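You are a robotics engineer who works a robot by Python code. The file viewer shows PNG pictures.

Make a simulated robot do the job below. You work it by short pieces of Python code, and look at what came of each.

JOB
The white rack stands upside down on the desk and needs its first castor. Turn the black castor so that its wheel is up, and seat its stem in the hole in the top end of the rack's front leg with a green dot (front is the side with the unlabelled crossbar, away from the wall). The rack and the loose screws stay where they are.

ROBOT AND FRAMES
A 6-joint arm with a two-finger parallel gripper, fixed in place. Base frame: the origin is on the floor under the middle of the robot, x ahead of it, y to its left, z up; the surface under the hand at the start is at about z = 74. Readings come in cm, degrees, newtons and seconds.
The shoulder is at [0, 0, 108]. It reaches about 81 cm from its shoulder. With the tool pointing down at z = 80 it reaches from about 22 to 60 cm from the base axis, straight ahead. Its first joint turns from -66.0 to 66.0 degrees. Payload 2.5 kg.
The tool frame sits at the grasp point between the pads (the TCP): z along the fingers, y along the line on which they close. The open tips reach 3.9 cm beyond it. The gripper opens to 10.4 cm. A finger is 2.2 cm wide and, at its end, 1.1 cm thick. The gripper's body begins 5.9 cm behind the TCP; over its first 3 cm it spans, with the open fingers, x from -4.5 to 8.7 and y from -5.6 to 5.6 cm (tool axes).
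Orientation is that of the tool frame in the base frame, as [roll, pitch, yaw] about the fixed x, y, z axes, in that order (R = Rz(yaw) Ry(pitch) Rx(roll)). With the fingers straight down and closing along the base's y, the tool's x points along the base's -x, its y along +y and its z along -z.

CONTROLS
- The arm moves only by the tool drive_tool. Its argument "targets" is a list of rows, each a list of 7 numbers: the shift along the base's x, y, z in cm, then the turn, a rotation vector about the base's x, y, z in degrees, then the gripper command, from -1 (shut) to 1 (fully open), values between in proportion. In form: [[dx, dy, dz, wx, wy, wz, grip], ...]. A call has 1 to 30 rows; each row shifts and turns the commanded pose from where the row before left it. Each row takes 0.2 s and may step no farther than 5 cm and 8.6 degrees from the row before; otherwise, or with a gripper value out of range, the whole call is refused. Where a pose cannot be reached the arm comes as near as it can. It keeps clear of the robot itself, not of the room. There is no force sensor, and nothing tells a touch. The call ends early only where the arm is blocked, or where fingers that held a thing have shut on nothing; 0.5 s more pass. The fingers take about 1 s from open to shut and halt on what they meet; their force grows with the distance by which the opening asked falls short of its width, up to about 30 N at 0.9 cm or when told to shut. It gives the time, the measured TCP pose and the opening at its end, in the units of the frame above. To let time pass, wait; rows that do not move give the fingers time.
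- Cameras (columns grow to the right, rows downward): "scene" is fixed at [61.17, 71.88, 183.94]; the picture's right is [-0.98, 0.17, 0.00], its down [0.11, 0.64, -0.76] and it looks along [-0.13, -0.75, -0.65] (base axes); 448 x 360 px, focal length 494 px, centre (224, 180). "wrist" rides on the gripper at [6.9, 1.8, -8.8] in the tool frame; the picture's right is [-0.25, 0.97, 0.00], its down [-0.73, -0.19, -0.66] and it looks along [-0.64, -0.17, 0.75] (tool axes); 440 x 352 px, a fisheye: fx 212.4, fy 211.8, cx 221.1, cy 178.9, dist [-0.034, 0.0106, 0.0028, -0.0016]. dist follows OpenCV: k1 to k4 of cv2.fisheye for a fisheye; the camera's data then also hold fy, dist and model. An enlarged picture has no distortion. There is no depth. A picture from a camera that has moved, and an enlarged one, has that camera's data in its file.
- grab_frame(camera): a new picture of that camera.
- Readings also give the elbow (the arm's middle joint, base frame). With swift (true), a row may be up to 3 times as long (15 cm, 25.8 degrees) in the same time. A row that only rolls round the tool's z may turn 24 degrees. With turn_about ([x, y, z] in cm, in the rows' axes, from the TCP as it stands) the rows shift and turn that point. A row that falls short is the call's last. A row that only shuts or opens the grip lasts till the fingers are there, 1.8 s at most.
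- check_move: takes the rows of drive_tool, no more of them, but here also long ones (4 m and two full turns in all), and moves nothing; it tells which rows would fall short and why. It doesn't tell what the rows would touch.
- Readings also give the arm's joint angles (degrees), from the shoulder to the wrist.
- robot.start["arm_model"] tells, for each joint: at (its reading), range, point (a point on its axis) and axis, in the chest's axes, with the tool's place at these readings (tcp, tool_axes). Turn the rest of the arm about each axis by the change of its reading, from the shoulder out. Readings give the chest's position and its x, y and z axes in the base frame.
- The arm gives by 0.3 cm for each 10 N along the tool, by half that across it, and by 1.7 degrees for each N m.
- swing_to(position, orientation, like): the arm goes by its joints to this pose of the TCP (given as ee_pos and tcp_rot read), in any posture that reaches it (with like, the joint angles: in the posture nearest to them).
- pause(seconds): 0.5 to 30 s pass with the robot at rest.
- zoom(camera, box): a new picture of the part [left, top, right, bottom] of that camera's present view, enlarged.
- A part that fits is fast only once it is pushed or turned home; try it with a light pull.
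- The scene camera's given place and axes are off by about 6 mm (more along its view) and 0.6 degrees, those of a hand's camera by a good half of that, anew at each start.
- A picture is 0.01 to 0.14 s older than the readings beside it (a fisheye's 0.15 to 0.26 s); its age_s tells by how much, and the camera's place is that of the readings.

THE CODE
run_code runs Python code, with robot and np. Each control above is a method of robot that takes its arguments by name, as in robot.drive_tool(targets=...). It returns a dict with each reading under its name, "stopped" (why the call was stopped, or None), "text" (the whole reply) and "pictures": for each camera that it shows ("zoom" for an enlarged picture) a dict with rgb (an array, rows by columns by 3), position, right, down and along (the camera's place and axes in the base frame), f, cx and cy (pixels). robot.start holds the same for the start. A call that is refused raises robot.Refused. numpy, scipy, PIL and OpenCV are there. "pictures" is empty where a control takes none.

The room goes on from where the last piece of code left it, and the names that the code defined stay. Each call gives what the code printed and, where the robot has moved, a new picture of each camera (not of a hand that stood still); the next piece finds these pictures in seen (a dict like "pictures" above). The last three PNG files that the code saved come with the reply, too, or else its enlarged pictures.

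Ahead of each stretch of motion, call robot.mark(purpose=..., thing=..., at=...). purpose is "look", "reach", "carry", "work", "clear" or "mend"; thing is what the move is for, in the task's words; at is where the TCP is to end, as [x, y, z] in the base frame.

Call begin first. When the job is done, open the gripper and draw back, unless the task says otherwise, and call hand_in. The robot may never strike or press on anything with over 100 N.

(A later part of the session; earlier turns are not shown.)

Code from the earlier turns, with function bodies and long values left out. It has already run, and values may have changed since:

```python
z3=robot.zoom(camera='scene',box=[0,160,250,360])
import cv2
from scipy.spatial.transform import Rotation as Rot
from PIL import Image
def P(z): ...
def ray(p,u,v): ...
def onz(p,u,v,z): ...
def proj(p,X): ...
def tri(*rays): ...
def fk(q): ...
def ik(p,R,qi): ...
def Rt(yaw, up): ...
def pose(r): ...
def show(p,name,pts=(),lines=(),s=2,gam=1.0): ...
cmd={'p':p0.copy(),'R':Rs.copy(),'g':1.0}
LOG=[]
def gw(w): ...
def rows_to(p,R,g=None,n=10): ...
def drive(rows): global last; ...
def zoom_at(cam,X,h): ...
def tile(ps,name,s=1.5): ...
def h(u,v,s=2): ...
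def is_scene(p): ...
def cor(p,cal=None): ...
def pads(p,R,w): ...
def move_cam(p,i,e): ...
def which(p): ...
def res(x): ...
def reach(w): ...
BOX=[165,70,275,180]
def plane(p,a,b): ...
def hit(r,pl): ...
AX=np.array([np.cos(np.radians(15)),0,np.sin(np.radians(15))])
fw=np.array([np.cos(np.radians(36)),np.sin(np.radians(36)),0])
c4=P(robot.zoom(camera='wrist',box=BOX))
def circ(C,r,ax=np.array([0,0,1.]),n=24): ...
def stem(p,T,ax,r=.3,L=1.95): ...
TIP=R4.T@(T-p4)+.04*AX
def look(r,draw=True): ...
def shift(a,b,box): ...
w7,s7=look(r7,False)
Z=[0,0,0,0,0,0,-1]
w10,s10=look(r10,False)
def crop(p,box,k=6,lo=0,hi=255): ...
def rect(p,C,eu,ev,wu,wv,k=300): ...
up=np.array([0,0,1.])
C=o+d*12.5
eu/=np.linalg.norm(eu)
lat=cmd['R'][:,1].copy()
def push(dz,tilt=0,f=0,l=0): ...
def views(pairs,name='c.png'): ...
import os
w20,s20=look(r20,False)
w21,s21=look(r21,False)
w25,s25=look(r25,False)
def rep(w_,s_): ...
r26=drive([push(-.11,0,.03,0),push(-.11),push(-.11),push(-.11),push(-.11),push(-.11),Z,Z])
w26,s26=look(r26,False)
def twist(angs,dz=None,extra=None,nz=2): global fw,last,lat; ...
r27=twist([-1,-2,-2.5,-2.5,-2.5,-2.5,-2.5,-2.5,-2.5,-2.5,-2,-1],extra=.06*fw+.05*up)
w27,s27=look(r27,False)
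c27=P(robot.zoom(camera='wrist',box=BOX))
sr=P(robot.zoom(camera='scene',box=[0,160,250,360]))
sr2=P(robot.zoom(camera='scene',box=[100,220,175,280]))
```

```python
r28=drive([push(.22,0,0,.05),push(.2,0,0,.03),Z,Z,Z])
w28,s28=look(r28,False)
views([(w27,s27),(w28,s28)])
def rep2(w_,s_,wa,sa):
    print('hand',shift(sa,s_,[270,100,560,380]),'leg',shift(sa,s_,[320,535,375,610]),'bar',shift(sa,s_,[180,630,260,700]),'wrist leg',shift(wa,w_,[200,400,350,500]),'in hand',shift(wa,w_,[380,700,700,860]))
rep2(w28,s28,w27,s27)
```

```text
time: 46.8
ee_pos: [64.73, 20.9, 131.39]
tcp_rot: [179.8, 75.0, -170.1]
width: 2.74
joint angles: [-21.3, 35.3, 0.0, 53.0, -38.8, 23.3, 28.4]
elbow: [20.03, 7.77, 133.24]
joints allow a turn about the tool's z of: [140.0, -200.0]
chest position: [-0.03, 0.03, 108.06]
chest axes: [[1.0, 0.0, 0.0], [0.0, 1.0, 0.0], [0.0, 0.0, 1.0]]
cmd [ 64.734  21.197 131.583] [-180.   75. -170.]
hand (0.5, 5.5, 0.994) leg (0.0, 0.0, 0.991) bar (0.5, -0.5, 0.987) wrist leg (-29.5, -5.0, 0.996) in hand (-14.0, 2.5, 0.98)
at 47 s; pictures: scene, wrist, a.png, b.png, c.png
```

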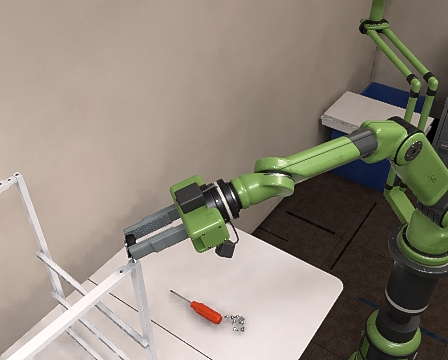

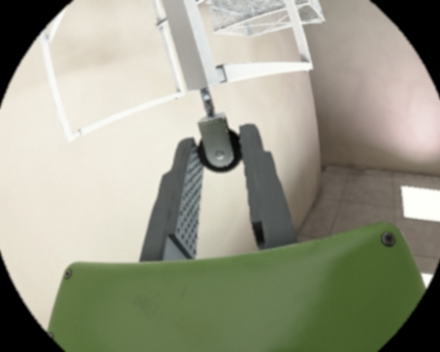

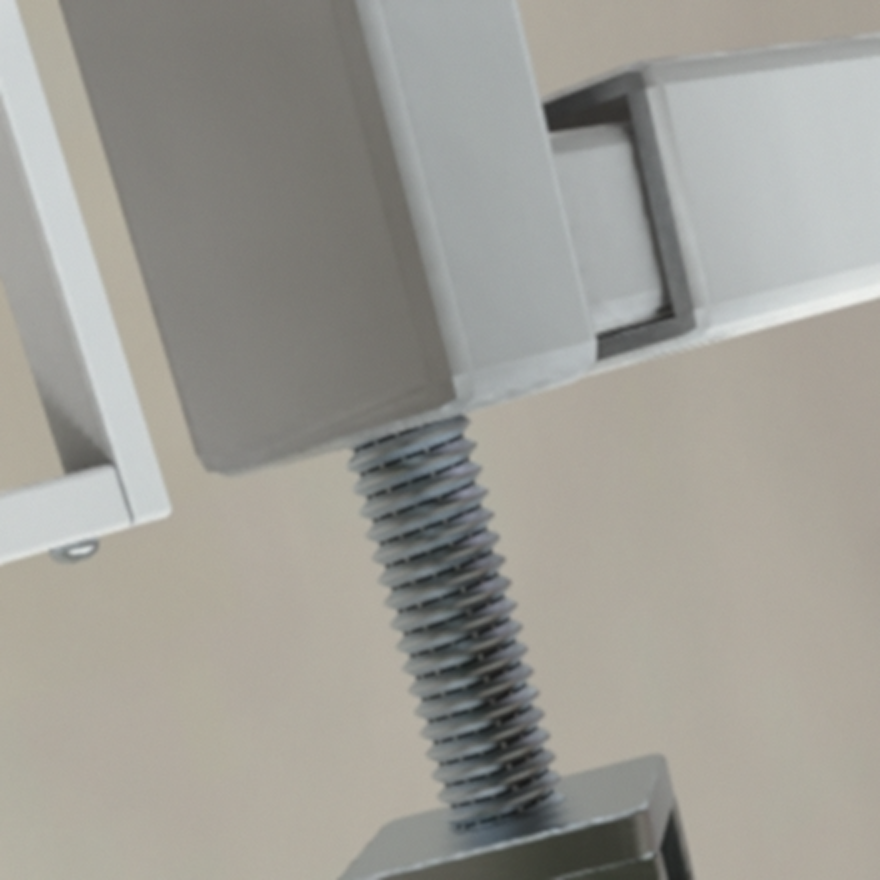

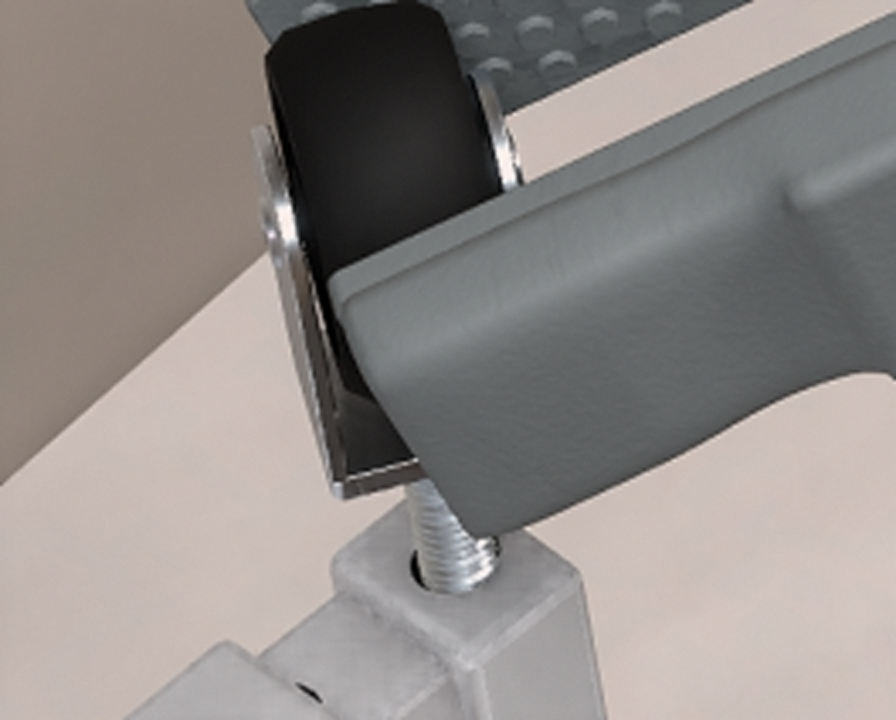

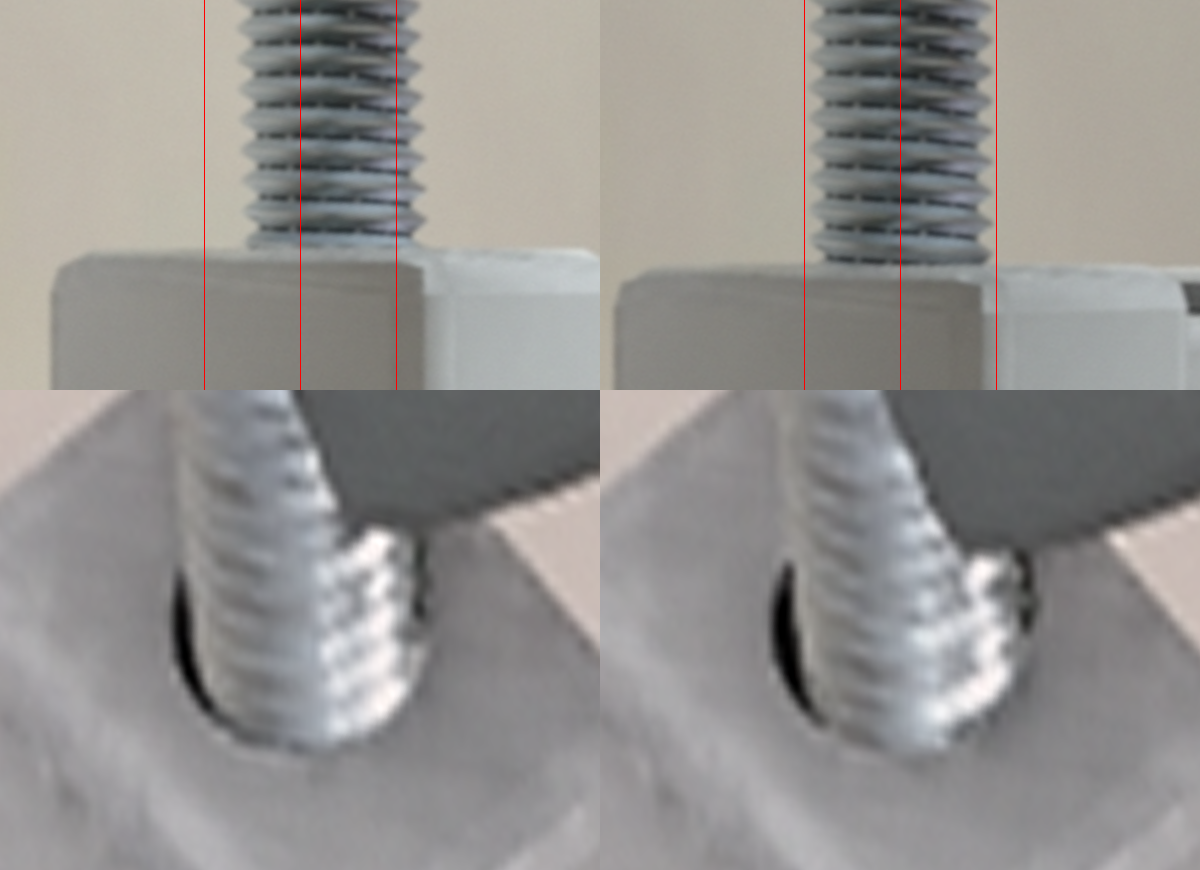

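```python
r29=drive([push(.11),Z,Z,Z])
w29,s29=look(r29,False)
views([(w28,s28),(w29,s29)]);rep2(w29,s29,w28,s28)
for f in('a.png','b.png'):os.remove(f)
```

```text
time: 47.7
ee_pos: [64.67, 21.1, 131.51]
tcp_rot: [179.8, 75.0, -170.1]
width: 2.74
joint angles: [-21.3, 35.3, 0.0, 52.7, -38.6, 23.5, 28.1]
elbow: [20.03, 7.77, 133.24]
joints allow a turn about the tool's z of: [140.0, -200.0]
chest position: [-0.03, 0.03, 108.06]
chest axes: [[1.0, 0.0, 0.0], [0.0, 1.0, 0.0], [0.0, 0.0, 1.0]]
cmd [ 64.734  21.197 131.693] [-180.   75. -170.]
hand (-2.0, -13.0, 0.995) leg (0.0, 0.0, 0.992) bar (0.0, 0.0, 0.988) wrist leg (-7.5, -34.0, 0.993) in hand (1.0, 0.0, 0.998)
at 48 s; pictures: scene, wrist, c.png
```

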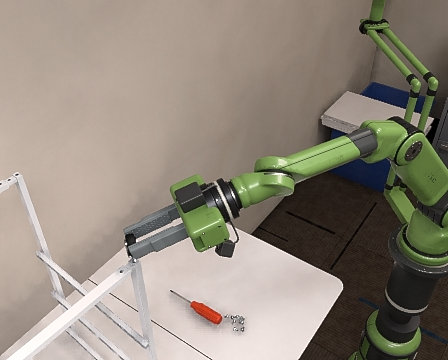

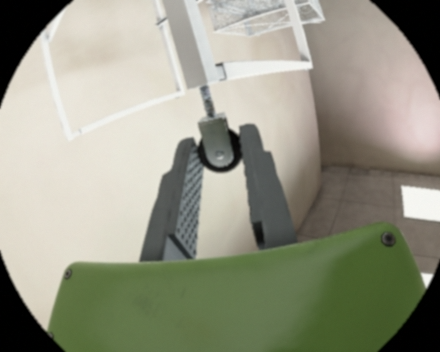

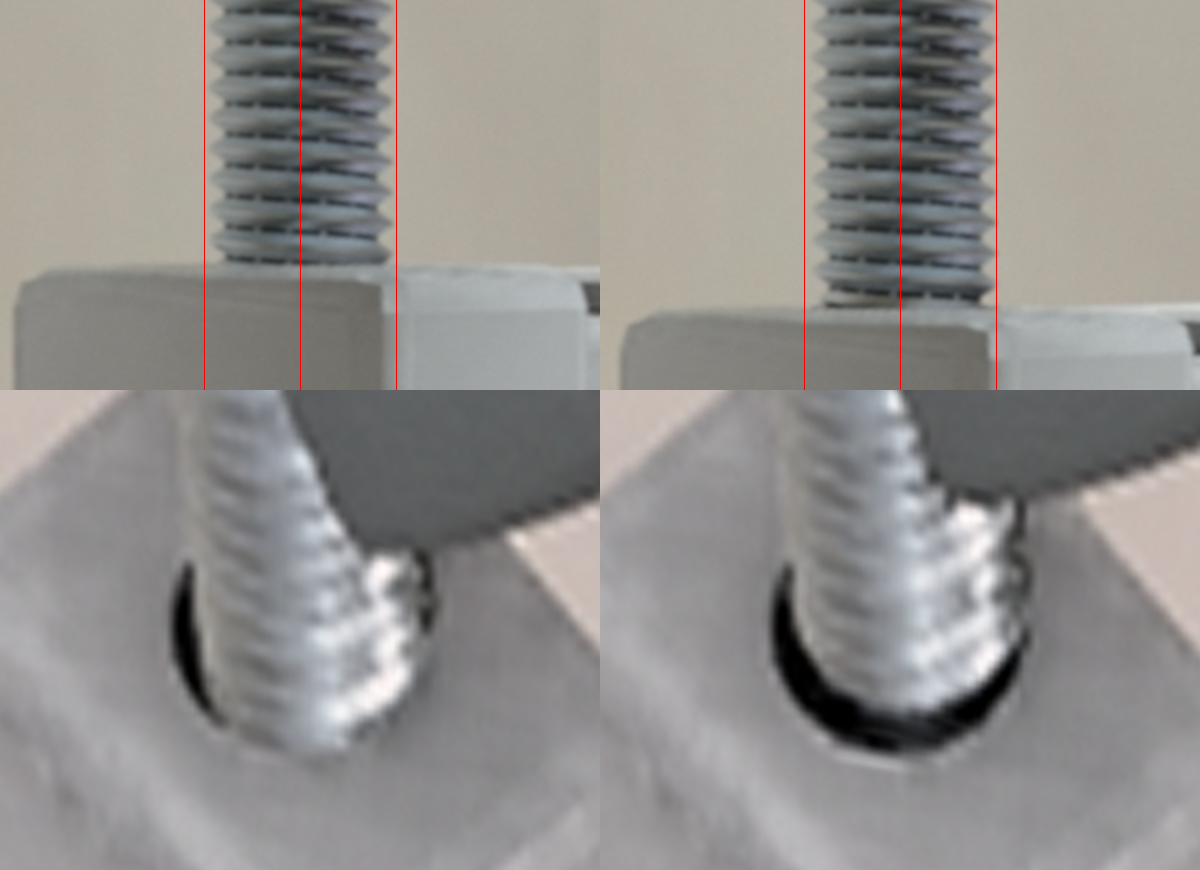

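```python
ims=[]
for w_ in(w21,w26,w29):
    q=dict(w10);q['rgb']=w_['rgb'];im=rect(q,C,eu,up,.6,(-.35,2.0),450)
    for y in range(0,im.shape[0],90):cv2.line(im,(0,y),(120,y),(255,0,0),1);cv2.line(im,(420,y),(540,y),(255,0,0),1)
    ims.append(im)
Image.fromarray(np.hstack(ims)).save('a.png')
c29=P(robot.zoom(camera='wrist',box=BOX))
print(shift(c4,c29,[400,660,490,750]),shift(c4,c29,[330,790,560,850]),shift(c4,c29,[570,455,730,530]),shift(c4,c29,[130,560,262,640]),shift(c4,c29,[275,385,495,490]))
```

```text
(-2.5, -2.0, 0.601) (-1.0, -2.0, 0.925) (106.5, 201.0, 0.857) (0.0, 0.0, 0.997) (-0.5, -4.0, 0.926)
at 48 s; pictures: a.png
```

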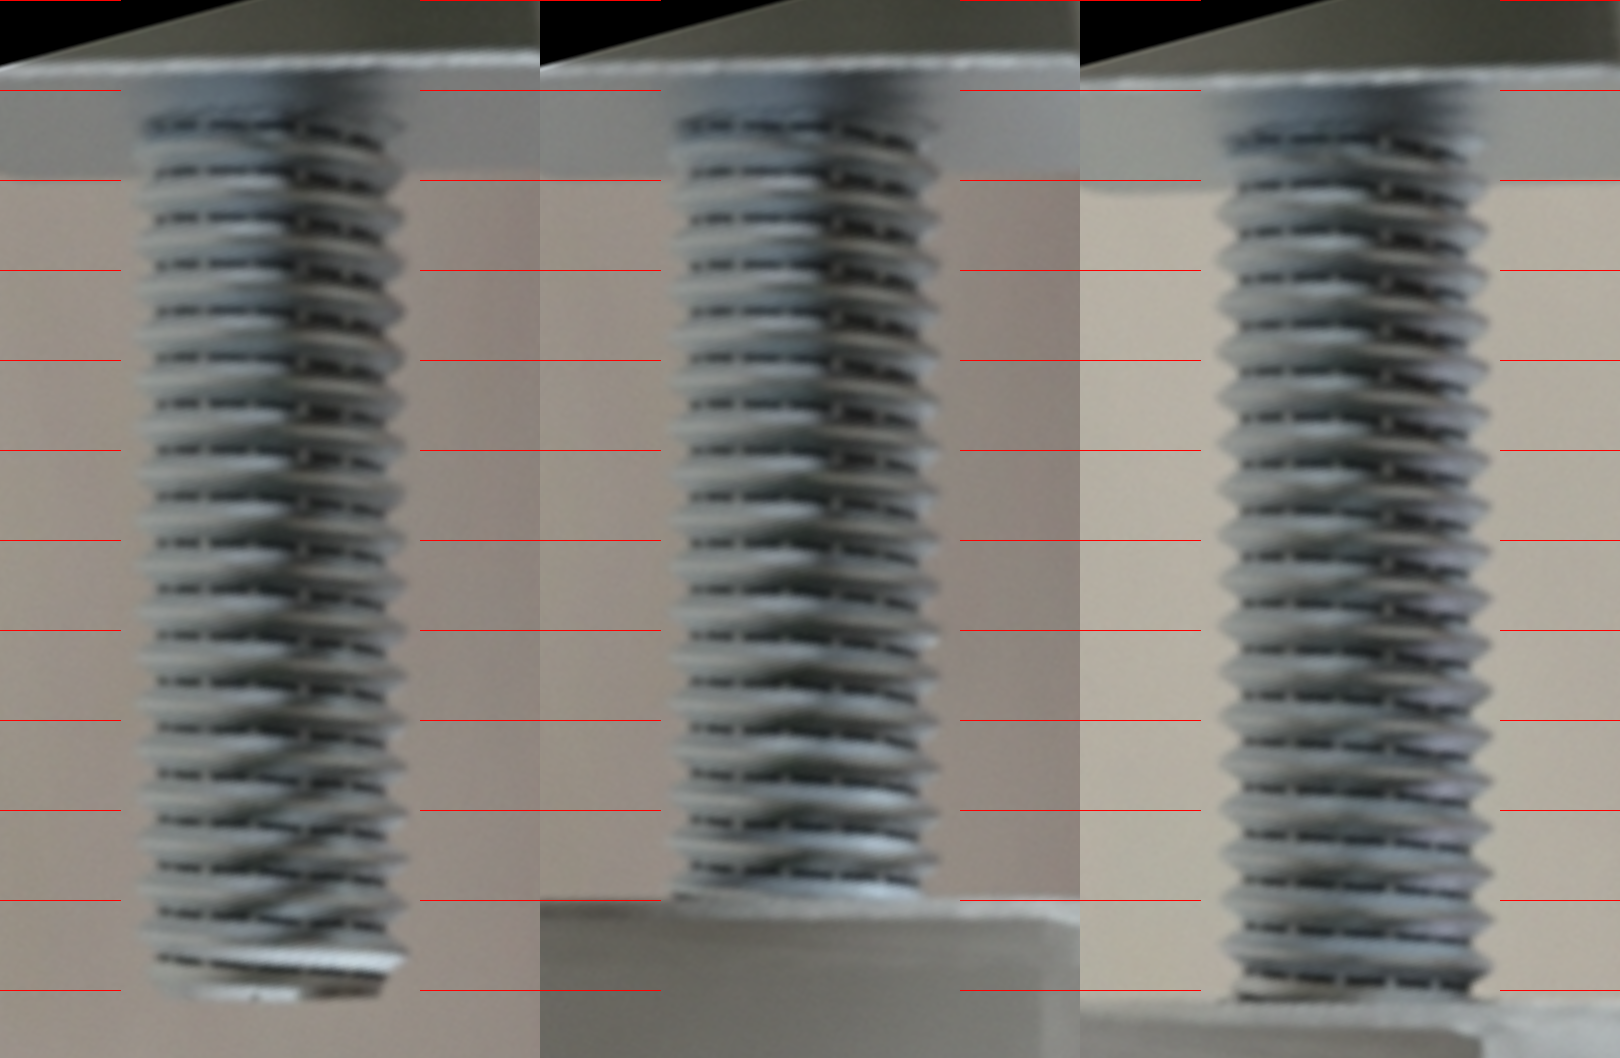

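```python
c=cmd['p']+cmd['R']@TIP;print(c)
q=np.array(r29['joint angles'])
for y in (20,30,40,50,53,55,57):
    q,e=ik(c+up*1-Rt(y,75)@TIP,Rt(y,75),q);print(y,q,e)
q=np.array(r29['joint angles'])
for y in (0,-10,-16,-18,-20,-22):
    q,e=ik(c-.4*up-Rt(y,75)@TIP,Rt(y,75),q);print(y,q,e)
def about(rows):
    global last,fw,lat
    v=cmd['R']@TIP
    r=robot.drive_tool(targets=rows,turn_about=[float(x) for x in v])
    c=cmd['p']+v
    for w in rows:
        c=c+np.array(w[:3]);cmd['R']=Rot.from_rotvec(np.radians(w[3:6])).as_matrix()@cmd['R'];cmd['g']=w[6]
    cmd['p']=c-cmd['R']@TIP
    lat=cmd['R'][:,1].copy();fw=np.cross(lat,up)
    last=r;LOG.append(r);print(r['text']);print('cmd',cmd['p'],Rot.from_matrix(cmd['R']).as_euler('xyz',degrees=True),'tip',c)
    return r
n=14;t=np.linspace(0,1,n+1);ss=t*t*(3-2*t)
zz=1.9*np.sin(np.pi*t)**1.3+.45*ss
robot.mark(purpose='mend',thing="seat the castor's stem in the hole of the front leg",at=[float(x) for x in c-Rt(53,75)@TIP])
r30=about([[0,0,float(zz[i+1]-zz[i]),0,0,float(43*(ss[i+1]-ss[i])),-1] for i in range(n)]+[Z,Z,Z])
w30,s30=look(r30,False)
views([(w29,s29),(w30,s30)])
```

```text
[ 66.713  21.455 127.204]
20 [-16.933  35.121   0.     50.827   3.36   22.321 -14.924] 0.0
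30 [-12.425  36.964   0.     47.496  32.13   31.205 -49.512] 0.0
40 [ -8.351  41.989   0.     38.076  39.778  46.612 -65.562] 0.0
50 [ -5.05   55.582   0.     10.536  34.396  68.198 -67.886] 0.233
53 [ -4.359  56.075   0.     10.537  36.874  69.736 -71.191] 0.728
55 [ -3.936  56.398   0.     10.537  38.371  70.767 -73.262] 1.072
57 [ -3.543  56.716   0.     10.537  39.756  71.799 -75.234] 1.425
0 [-25.8    38.7     0.     47.301 -62.302  36.945  45.882] 0.0
-10 [-29.474  45.765   0.     33.771 -72.009  54.446  44.819] 0.0
-16 [-31.265  56.983   0.     10.53  -74.588  69.639  32.753] 0.122
-18 [-31.693  57.313   0.     10.53  -76.809  70.668  34.206] 0.468
-20 [-32.091  57.637   0.     10.531 -78.917  71.698  35.547] 0.824
-22 [-32.461  57.956   0.     10.53  -80.92   72.729  36.784] 1.189
time: 51.2
ee_pos: [65.06, 19.93, 132.36]
tcp_rot: [-179.4, 74.9, -129.1]
width: 2.74
joint angles: [-4.7, 54.7, 0.0, 12.8, 35.4, 68.5, -69.8]
elbow: [28.21, 2.45, 124.84]
joints allow a turn about the tool's z of: [240.0, -100.0]
chest position: [-0.03, 0.03, 108.06]
chest axes: [[1.0, 0.0, 0.0], [0.0, 1.0, 0.0], [0.0, 0.0, 1.0]]
cmd [ 65.442  19.917 132.143] [-180.   75. -127.] tip [ 66.713  21.455 127.654]
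at 51 s; pictures: scene, wrist, a.png, b.png, c.png
```

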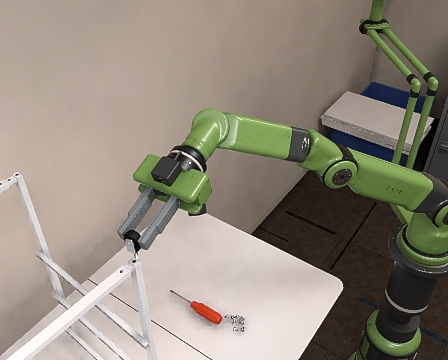

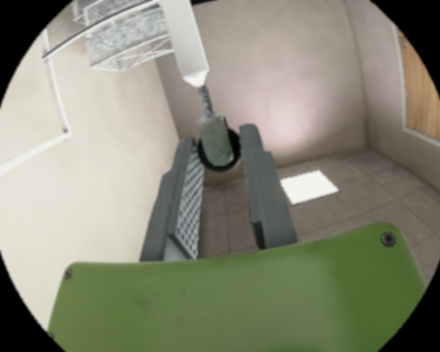

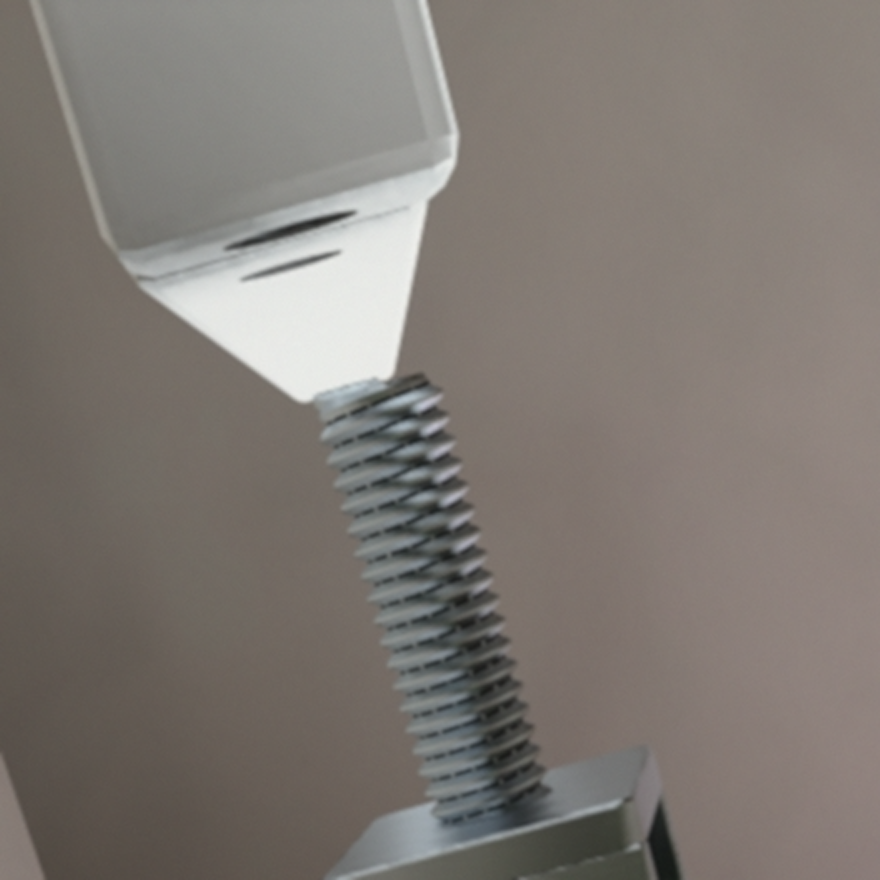

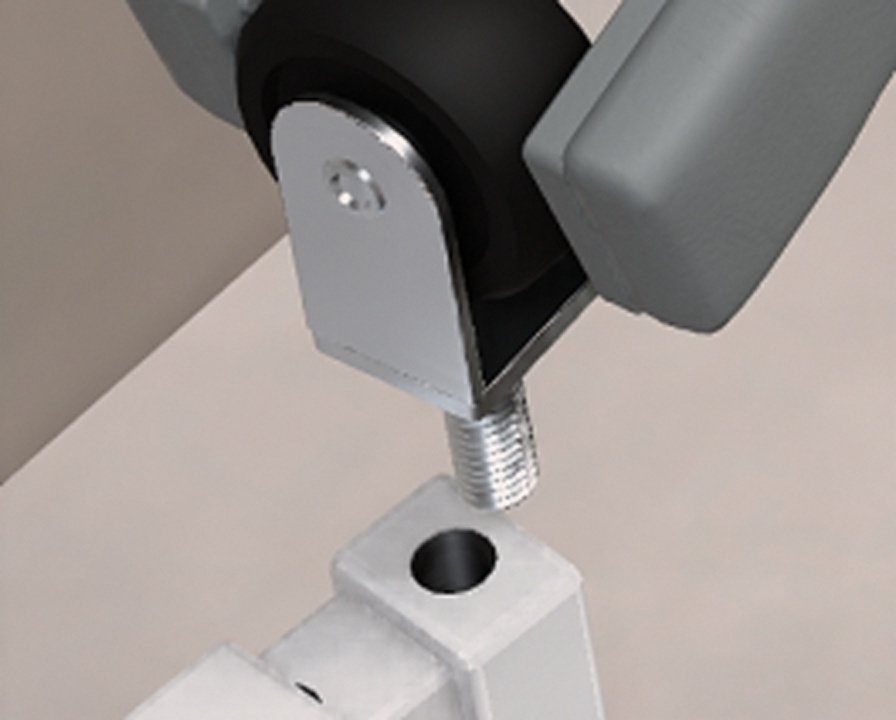

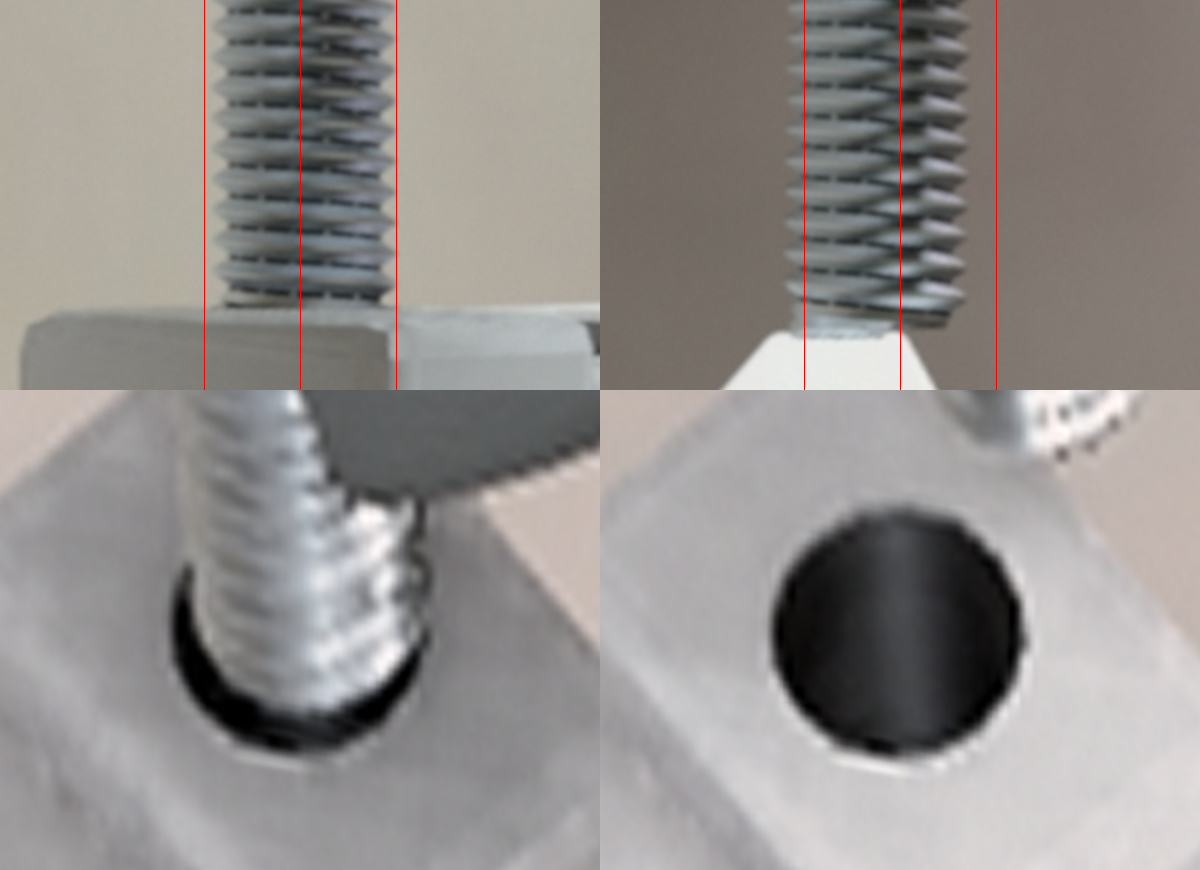

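```python
print(r30['stopped'])
r31=about([[0,0,0,0,0,a,-1] for a in(-1.5,-2.5,-2.5,-1)]+[Z,Z,Z,Z])
w31,s31=look(r31,False)
c31=P(robot.zoom(camera='wrist',box=BOX));tile([c29,c31],'c.png',2)
```

```text
None
time: 52.9
ee_pos: [64.81, 19.92, 132.38]
tcp_rot: [-179.7, 75.0, -137.0]
width: 2.74
joint angles: [-7.1, 42.3, 0.0, 38.2, 42.5, 50.0, -70.6]
elbow: [24.3, 3.02, 130.81]
joints allow a turn about the tool's z of: [240.0, -100.0]
chest position: [-0.03, 0.03, 108.06]
chest axes: [[1.0, 0.0, 0.0], [0.0, 1.0, 0.0], [0.0, 0.0, 1.0]]
cmd [ 65.252  20.097 132.143] [-180.    75.  -134.5] tip [ 66.713  21.455 127.654]
[(880, 880, 3), (880, 880, 3)]
at 53 s; pictures: scene, wrist, a.png, b.png, c.png
```

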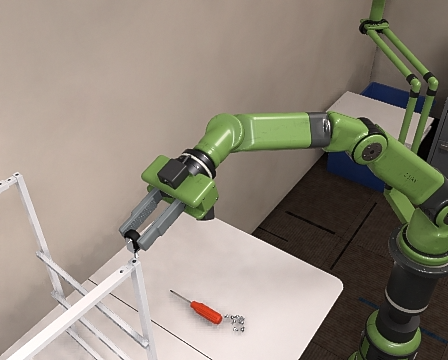

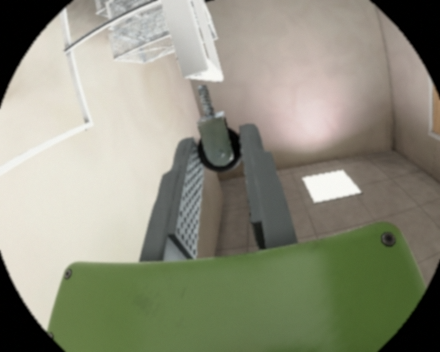

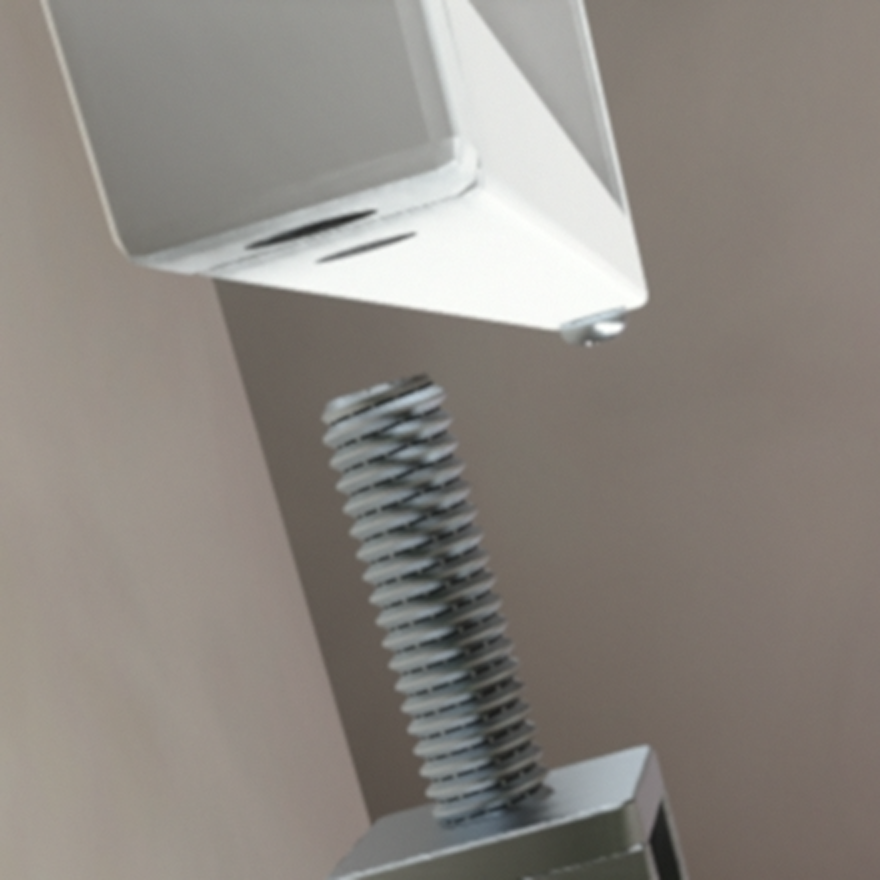

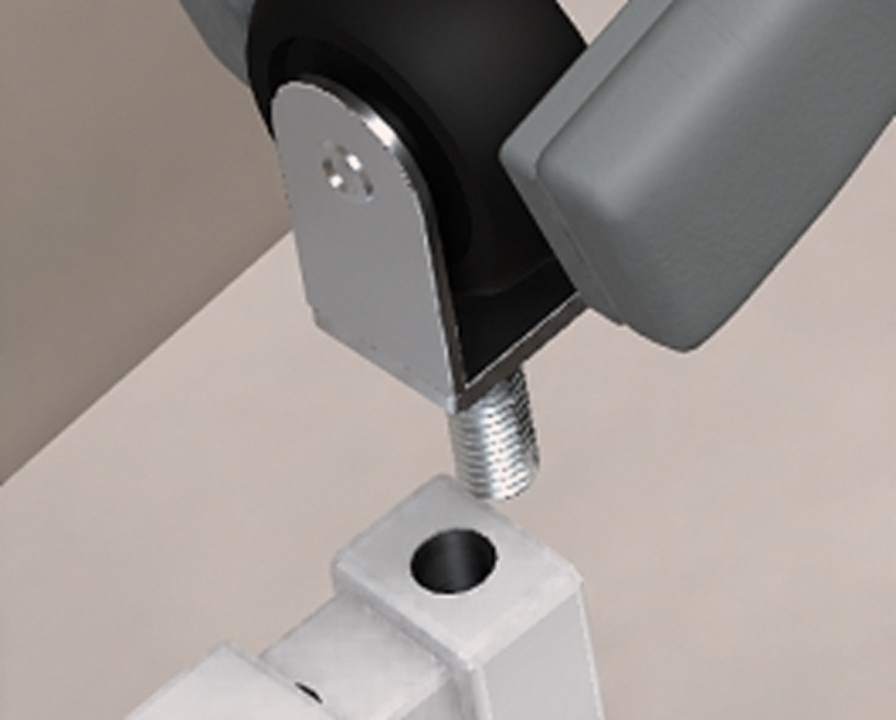

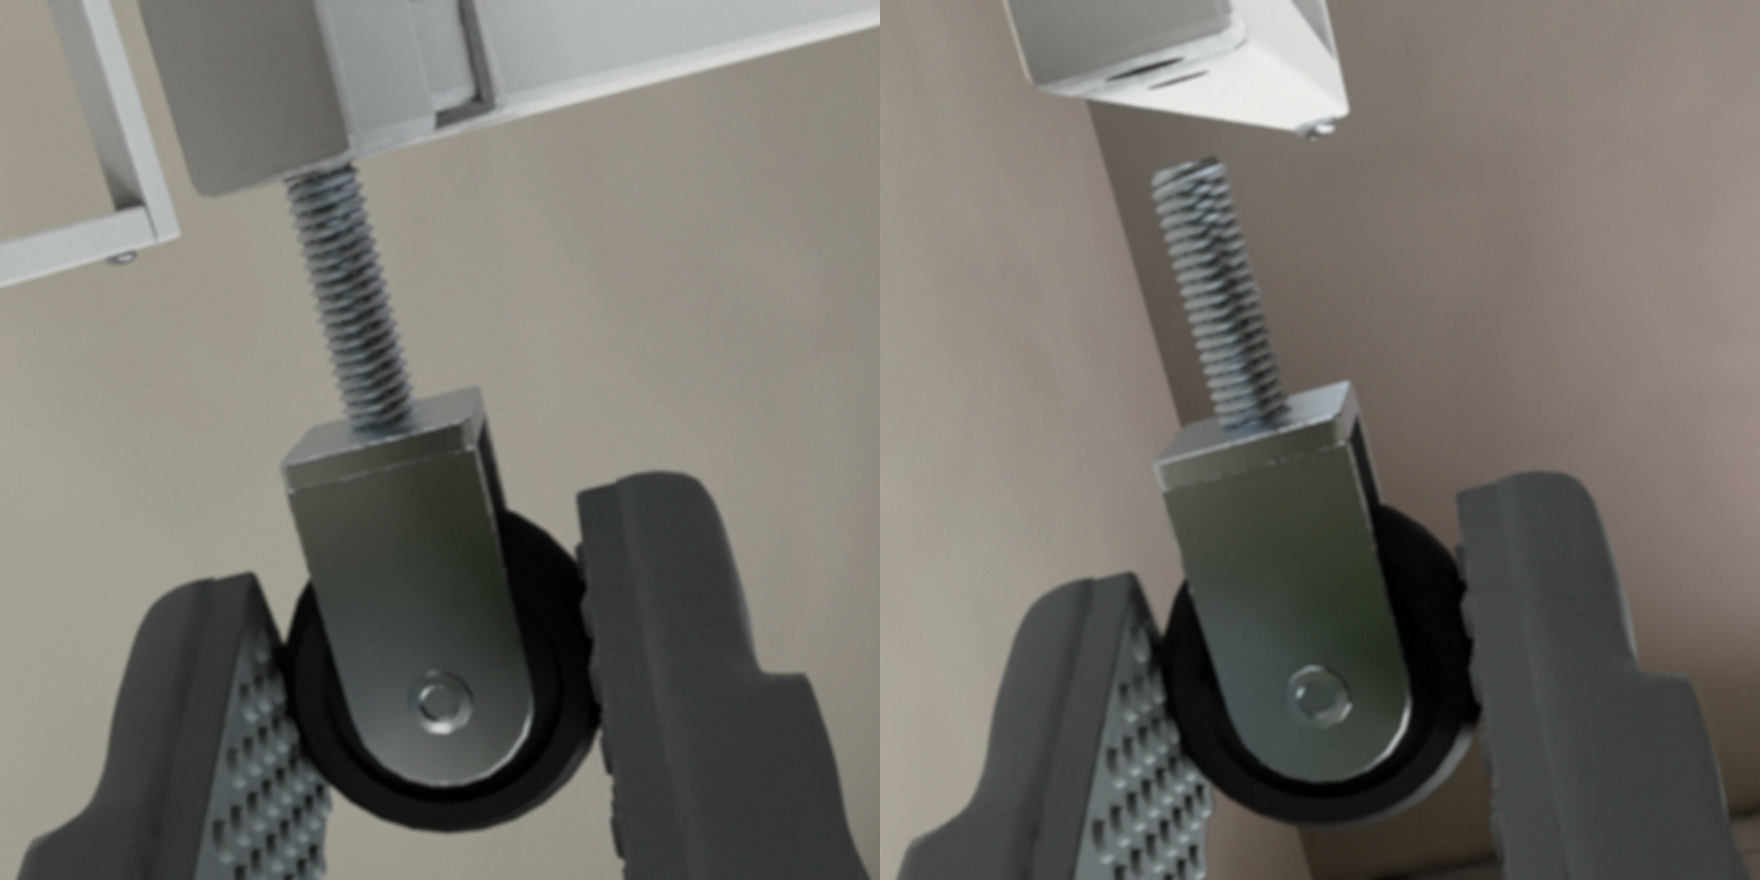

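```python
cmd['p']=np.array([64.81,19.92,132.38]);cmd['R']=Rt(42.8,75);lat=cmd['R'][:,1].copy();fw=np.cross(lat,up)
TIP=TIP+.07*AX
def offset(w_,s_,wh,wt,sh,st):
    X=onz(s_,*h(*sh),127.05);J=[]
    for p in(w_,s_):
        J.append(np.array([(proj(p,X+e*.01)-proj(p,X))*200 for e in np.eye(3)]).T)
    J=np.vstack(J);b=np.r_[np.subtract(wt,wh),np.subtract(st,sh)]
    d=np.linalg.lstsq(J,b,rcond=None)[0];print('tip-hole',d,'res',J@d-b);return d
d=offset(w31,s31,(311,229),(380,386),(453.5,561),(498,472))
m=-d+up*.2
r32=about([[*map(float,m*f),0,0,3*f,-1] for f in(.2,.3,.3,.2)]+[Z,Z,Z,Z])
w32,s32=look(r32,False);views([(w31,s31),(w32,s32)])
```

```text
tip-hole [-0.426 -0.148  0.722] res [-0.605  0.701  0.911  1.259]
time: 54.6
ee_pos: [65.34, 20.21, 131.8]
tcp_rot: [-179.9, 75.0, -134.3]
width: 2.74
joint angles: [-6.4, 46.3, 0.0, 31.6, 41.5, 55.4, -72.0]
elbow: [25.64, 3.09, 128.97]
joints allow a turn about the tool's z of: [240.0, -100.0]
chest position: [-0.03, 0.03, 108.06]
chest axes: [[1.0, 0.0, 0.0], [0.0, 1.0, 0.0], [0.0, 0.0, 1.0]]
cmd [ 65.305  19.99  131.858] [ 180.    75.  -134.2] tip [ 66.759  21.356 127.298]
at 55 s; pictures: scene, wrist, a.png, b.png, c.png
```

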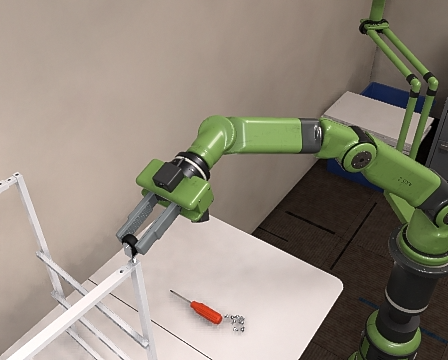

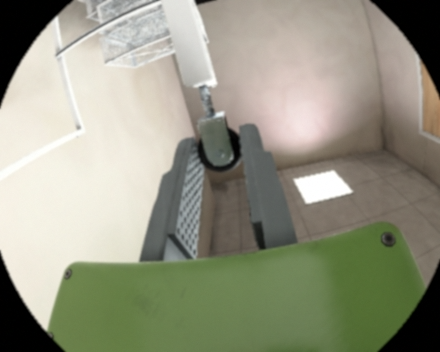

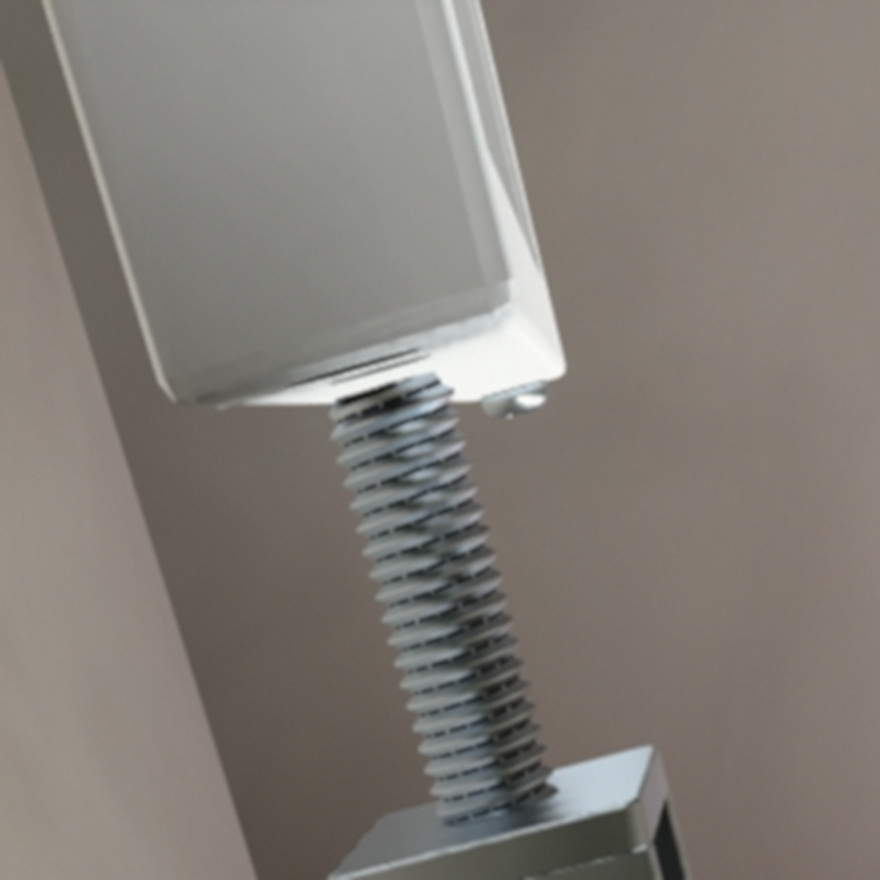

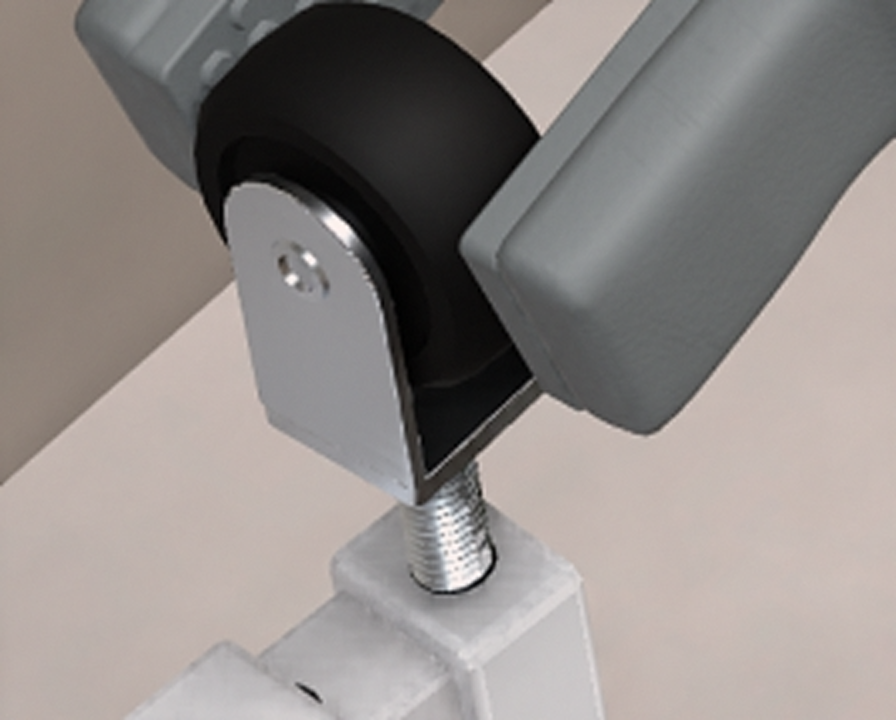

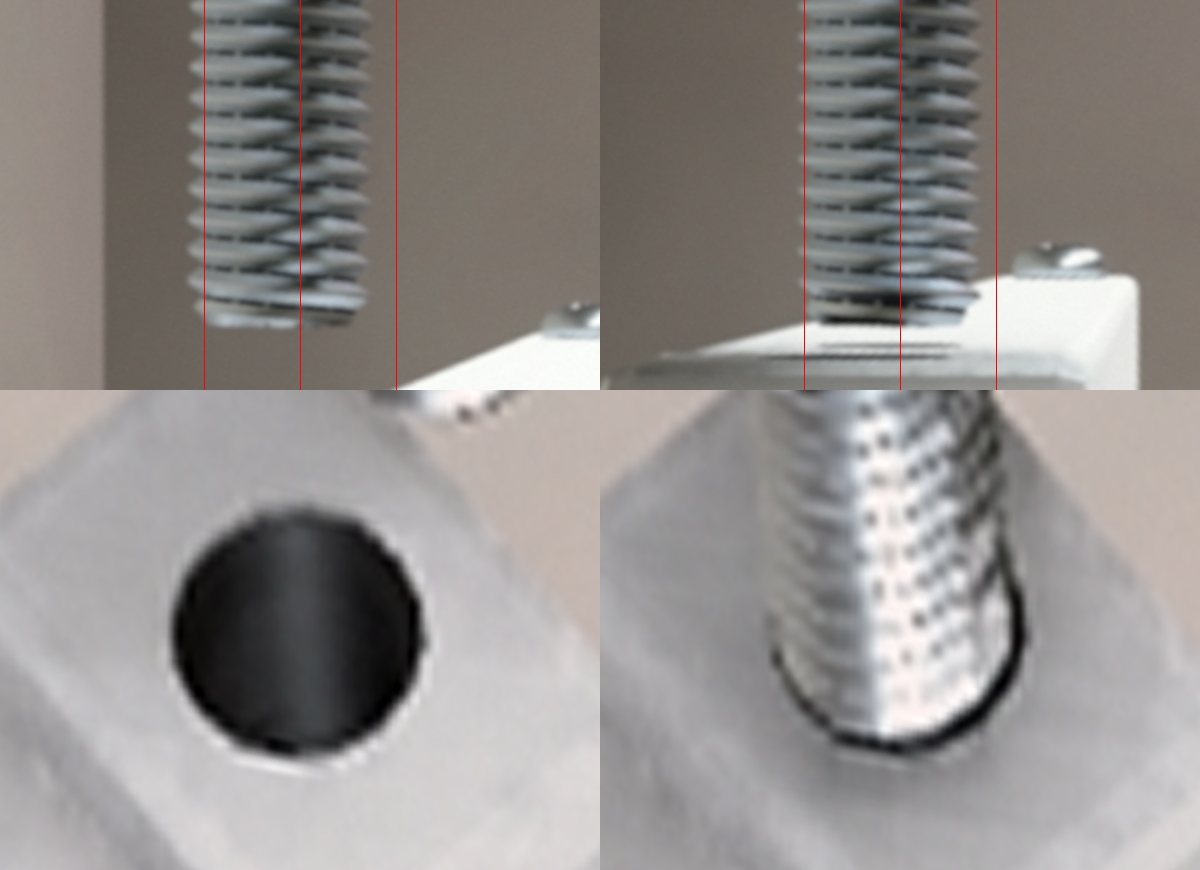

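```python
d=offset(w32,s32,(353,367),(387,385),(453.5,561),(451,562))
r33=drive([[-float(d[0]),-float(d[1])*.9,-.02,0,0,0,-1],Z,Z,Z,Z])
w33,s33=look(r33,False);views([(w32,s32),(w33,s33)])
for f in('a.png','b.png'):os.remove(f)
```

```text
tip-hole [-0.009  0.139  0.11 ] res [-1.584  1.853  2.509  3.346]
time: 55.8
ee_pos: [65.45, 19.88, 131.71]
tcp_rot: [-179.9, 75.0, -134.3]
width: 2.74
joint angles: [-6.1, 46.5, 0.0, 31.3, 41.4, 55.7, -72.1]
elbow: [25.81, 2.8, 128.68]
joints allow a turn about the tool's z of: [240.0, -100.0]
chest position: [-0.03, 0.03, 108.06]
chest axes: [[1.0, 0.0, 0.0], [0.0, 1.0, 0.0], [0.0, 0.0, 1.0]]
cmd [ 65.314  19.865 131.838] [ 180.    75.  -134.2]
at 56 s; pictures: scene, wrist, c.png
```

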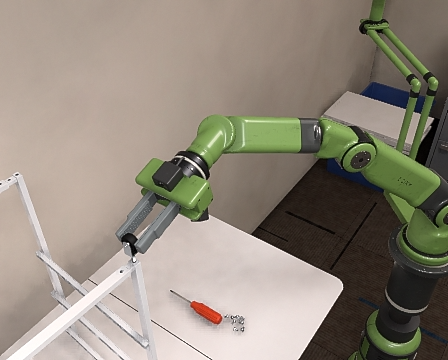

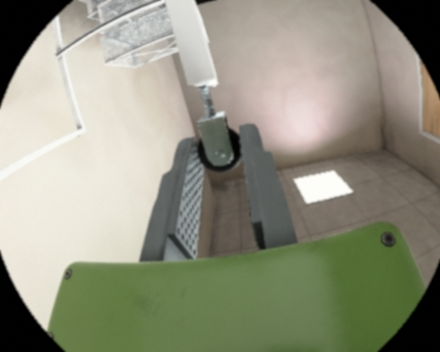

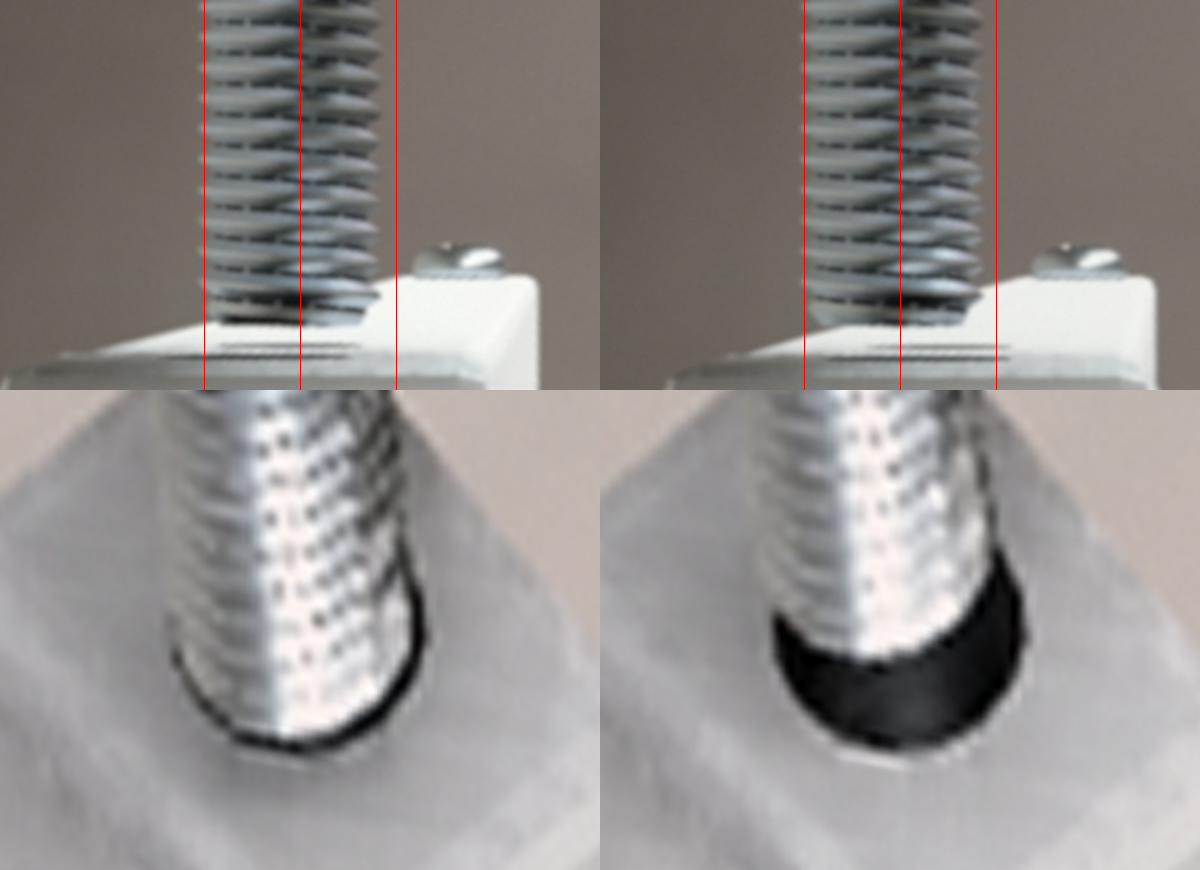

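```python
r34=drive([[-.02,.02,-.105,0,0,0,-1],Z,Z,Z])
w34,s34=look(r34,False);views([(w33,s33),(w34,s34)])
for f in('a.png','b.png'):os.remove(f)
```

```text
time: 57.1
ee_pos: [65.47, 19.9, 131.61]
tcp_rot: [-179.9, 75.0, -134.3]
width: 2.74
joint angles: [-6.1, 46.3, 0.0, 31.8, 41.8, 55.5, -72.5]
elbow: [25.68, 2.83, 128.85]
joints allow a turn about the tool's z of: [240.0, -100.0]
chest position: [-0.03, 0.03, 108.06]
chest axes: [[1.0, 0.0, 0.0], [0.0, 1.0, 0.0], [0.0, 0.0, 1.0]]
cmd [ 65.294  19.885 131.733] [ 180.    75.  -134.2]
at 57 s; pictures: scene, wrist, c.png
```

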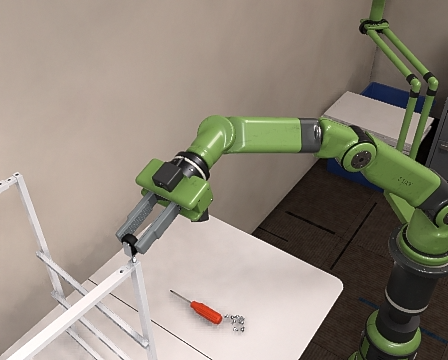

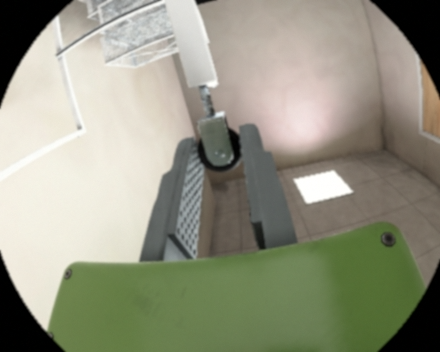

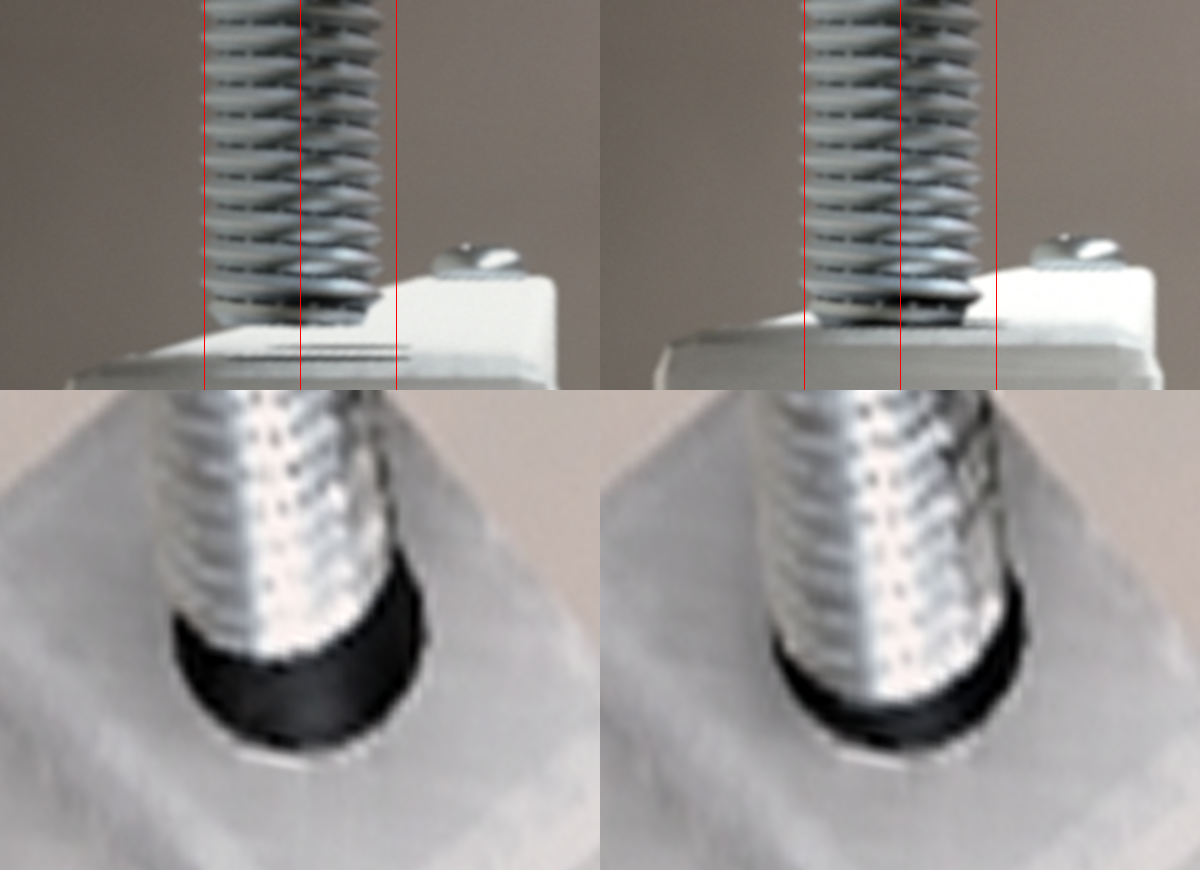

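```python
r35=drive([[-.022,.038,-.11,0,0,0,-1],Z,Z,Z])
w35,s35=look(r35,False);views([(w34,s34),(w35,s35)])
for f in('a.png','b.png'):os.remove(f)
```

```text
time: 58.2
ee_pos: [65.49, 19.99, 131.52]
tcp_rot: [-179.9, 75.0, -134.3]
width: 2.74
joint angles: [-6.1, 46.2, 0.0, 32.3, 42.2, 55.2, -72.8]
elbow: [25.71, 2.91, 128.92]
joints allow a turn about the tool's z of: [240.0, -100.0]
chest position: [-0.03, 0.03, 108.06]
chest axes: [[1.0, 0.0, 0.0], [0.0, 1.0, 0.0], [0.0, 0.0, 1.0]]
cmd [ 65.272  19.923 131.623] [ 180.    75.  -134.2]
at 58 s; pictures: scene, wrist, c.png
```

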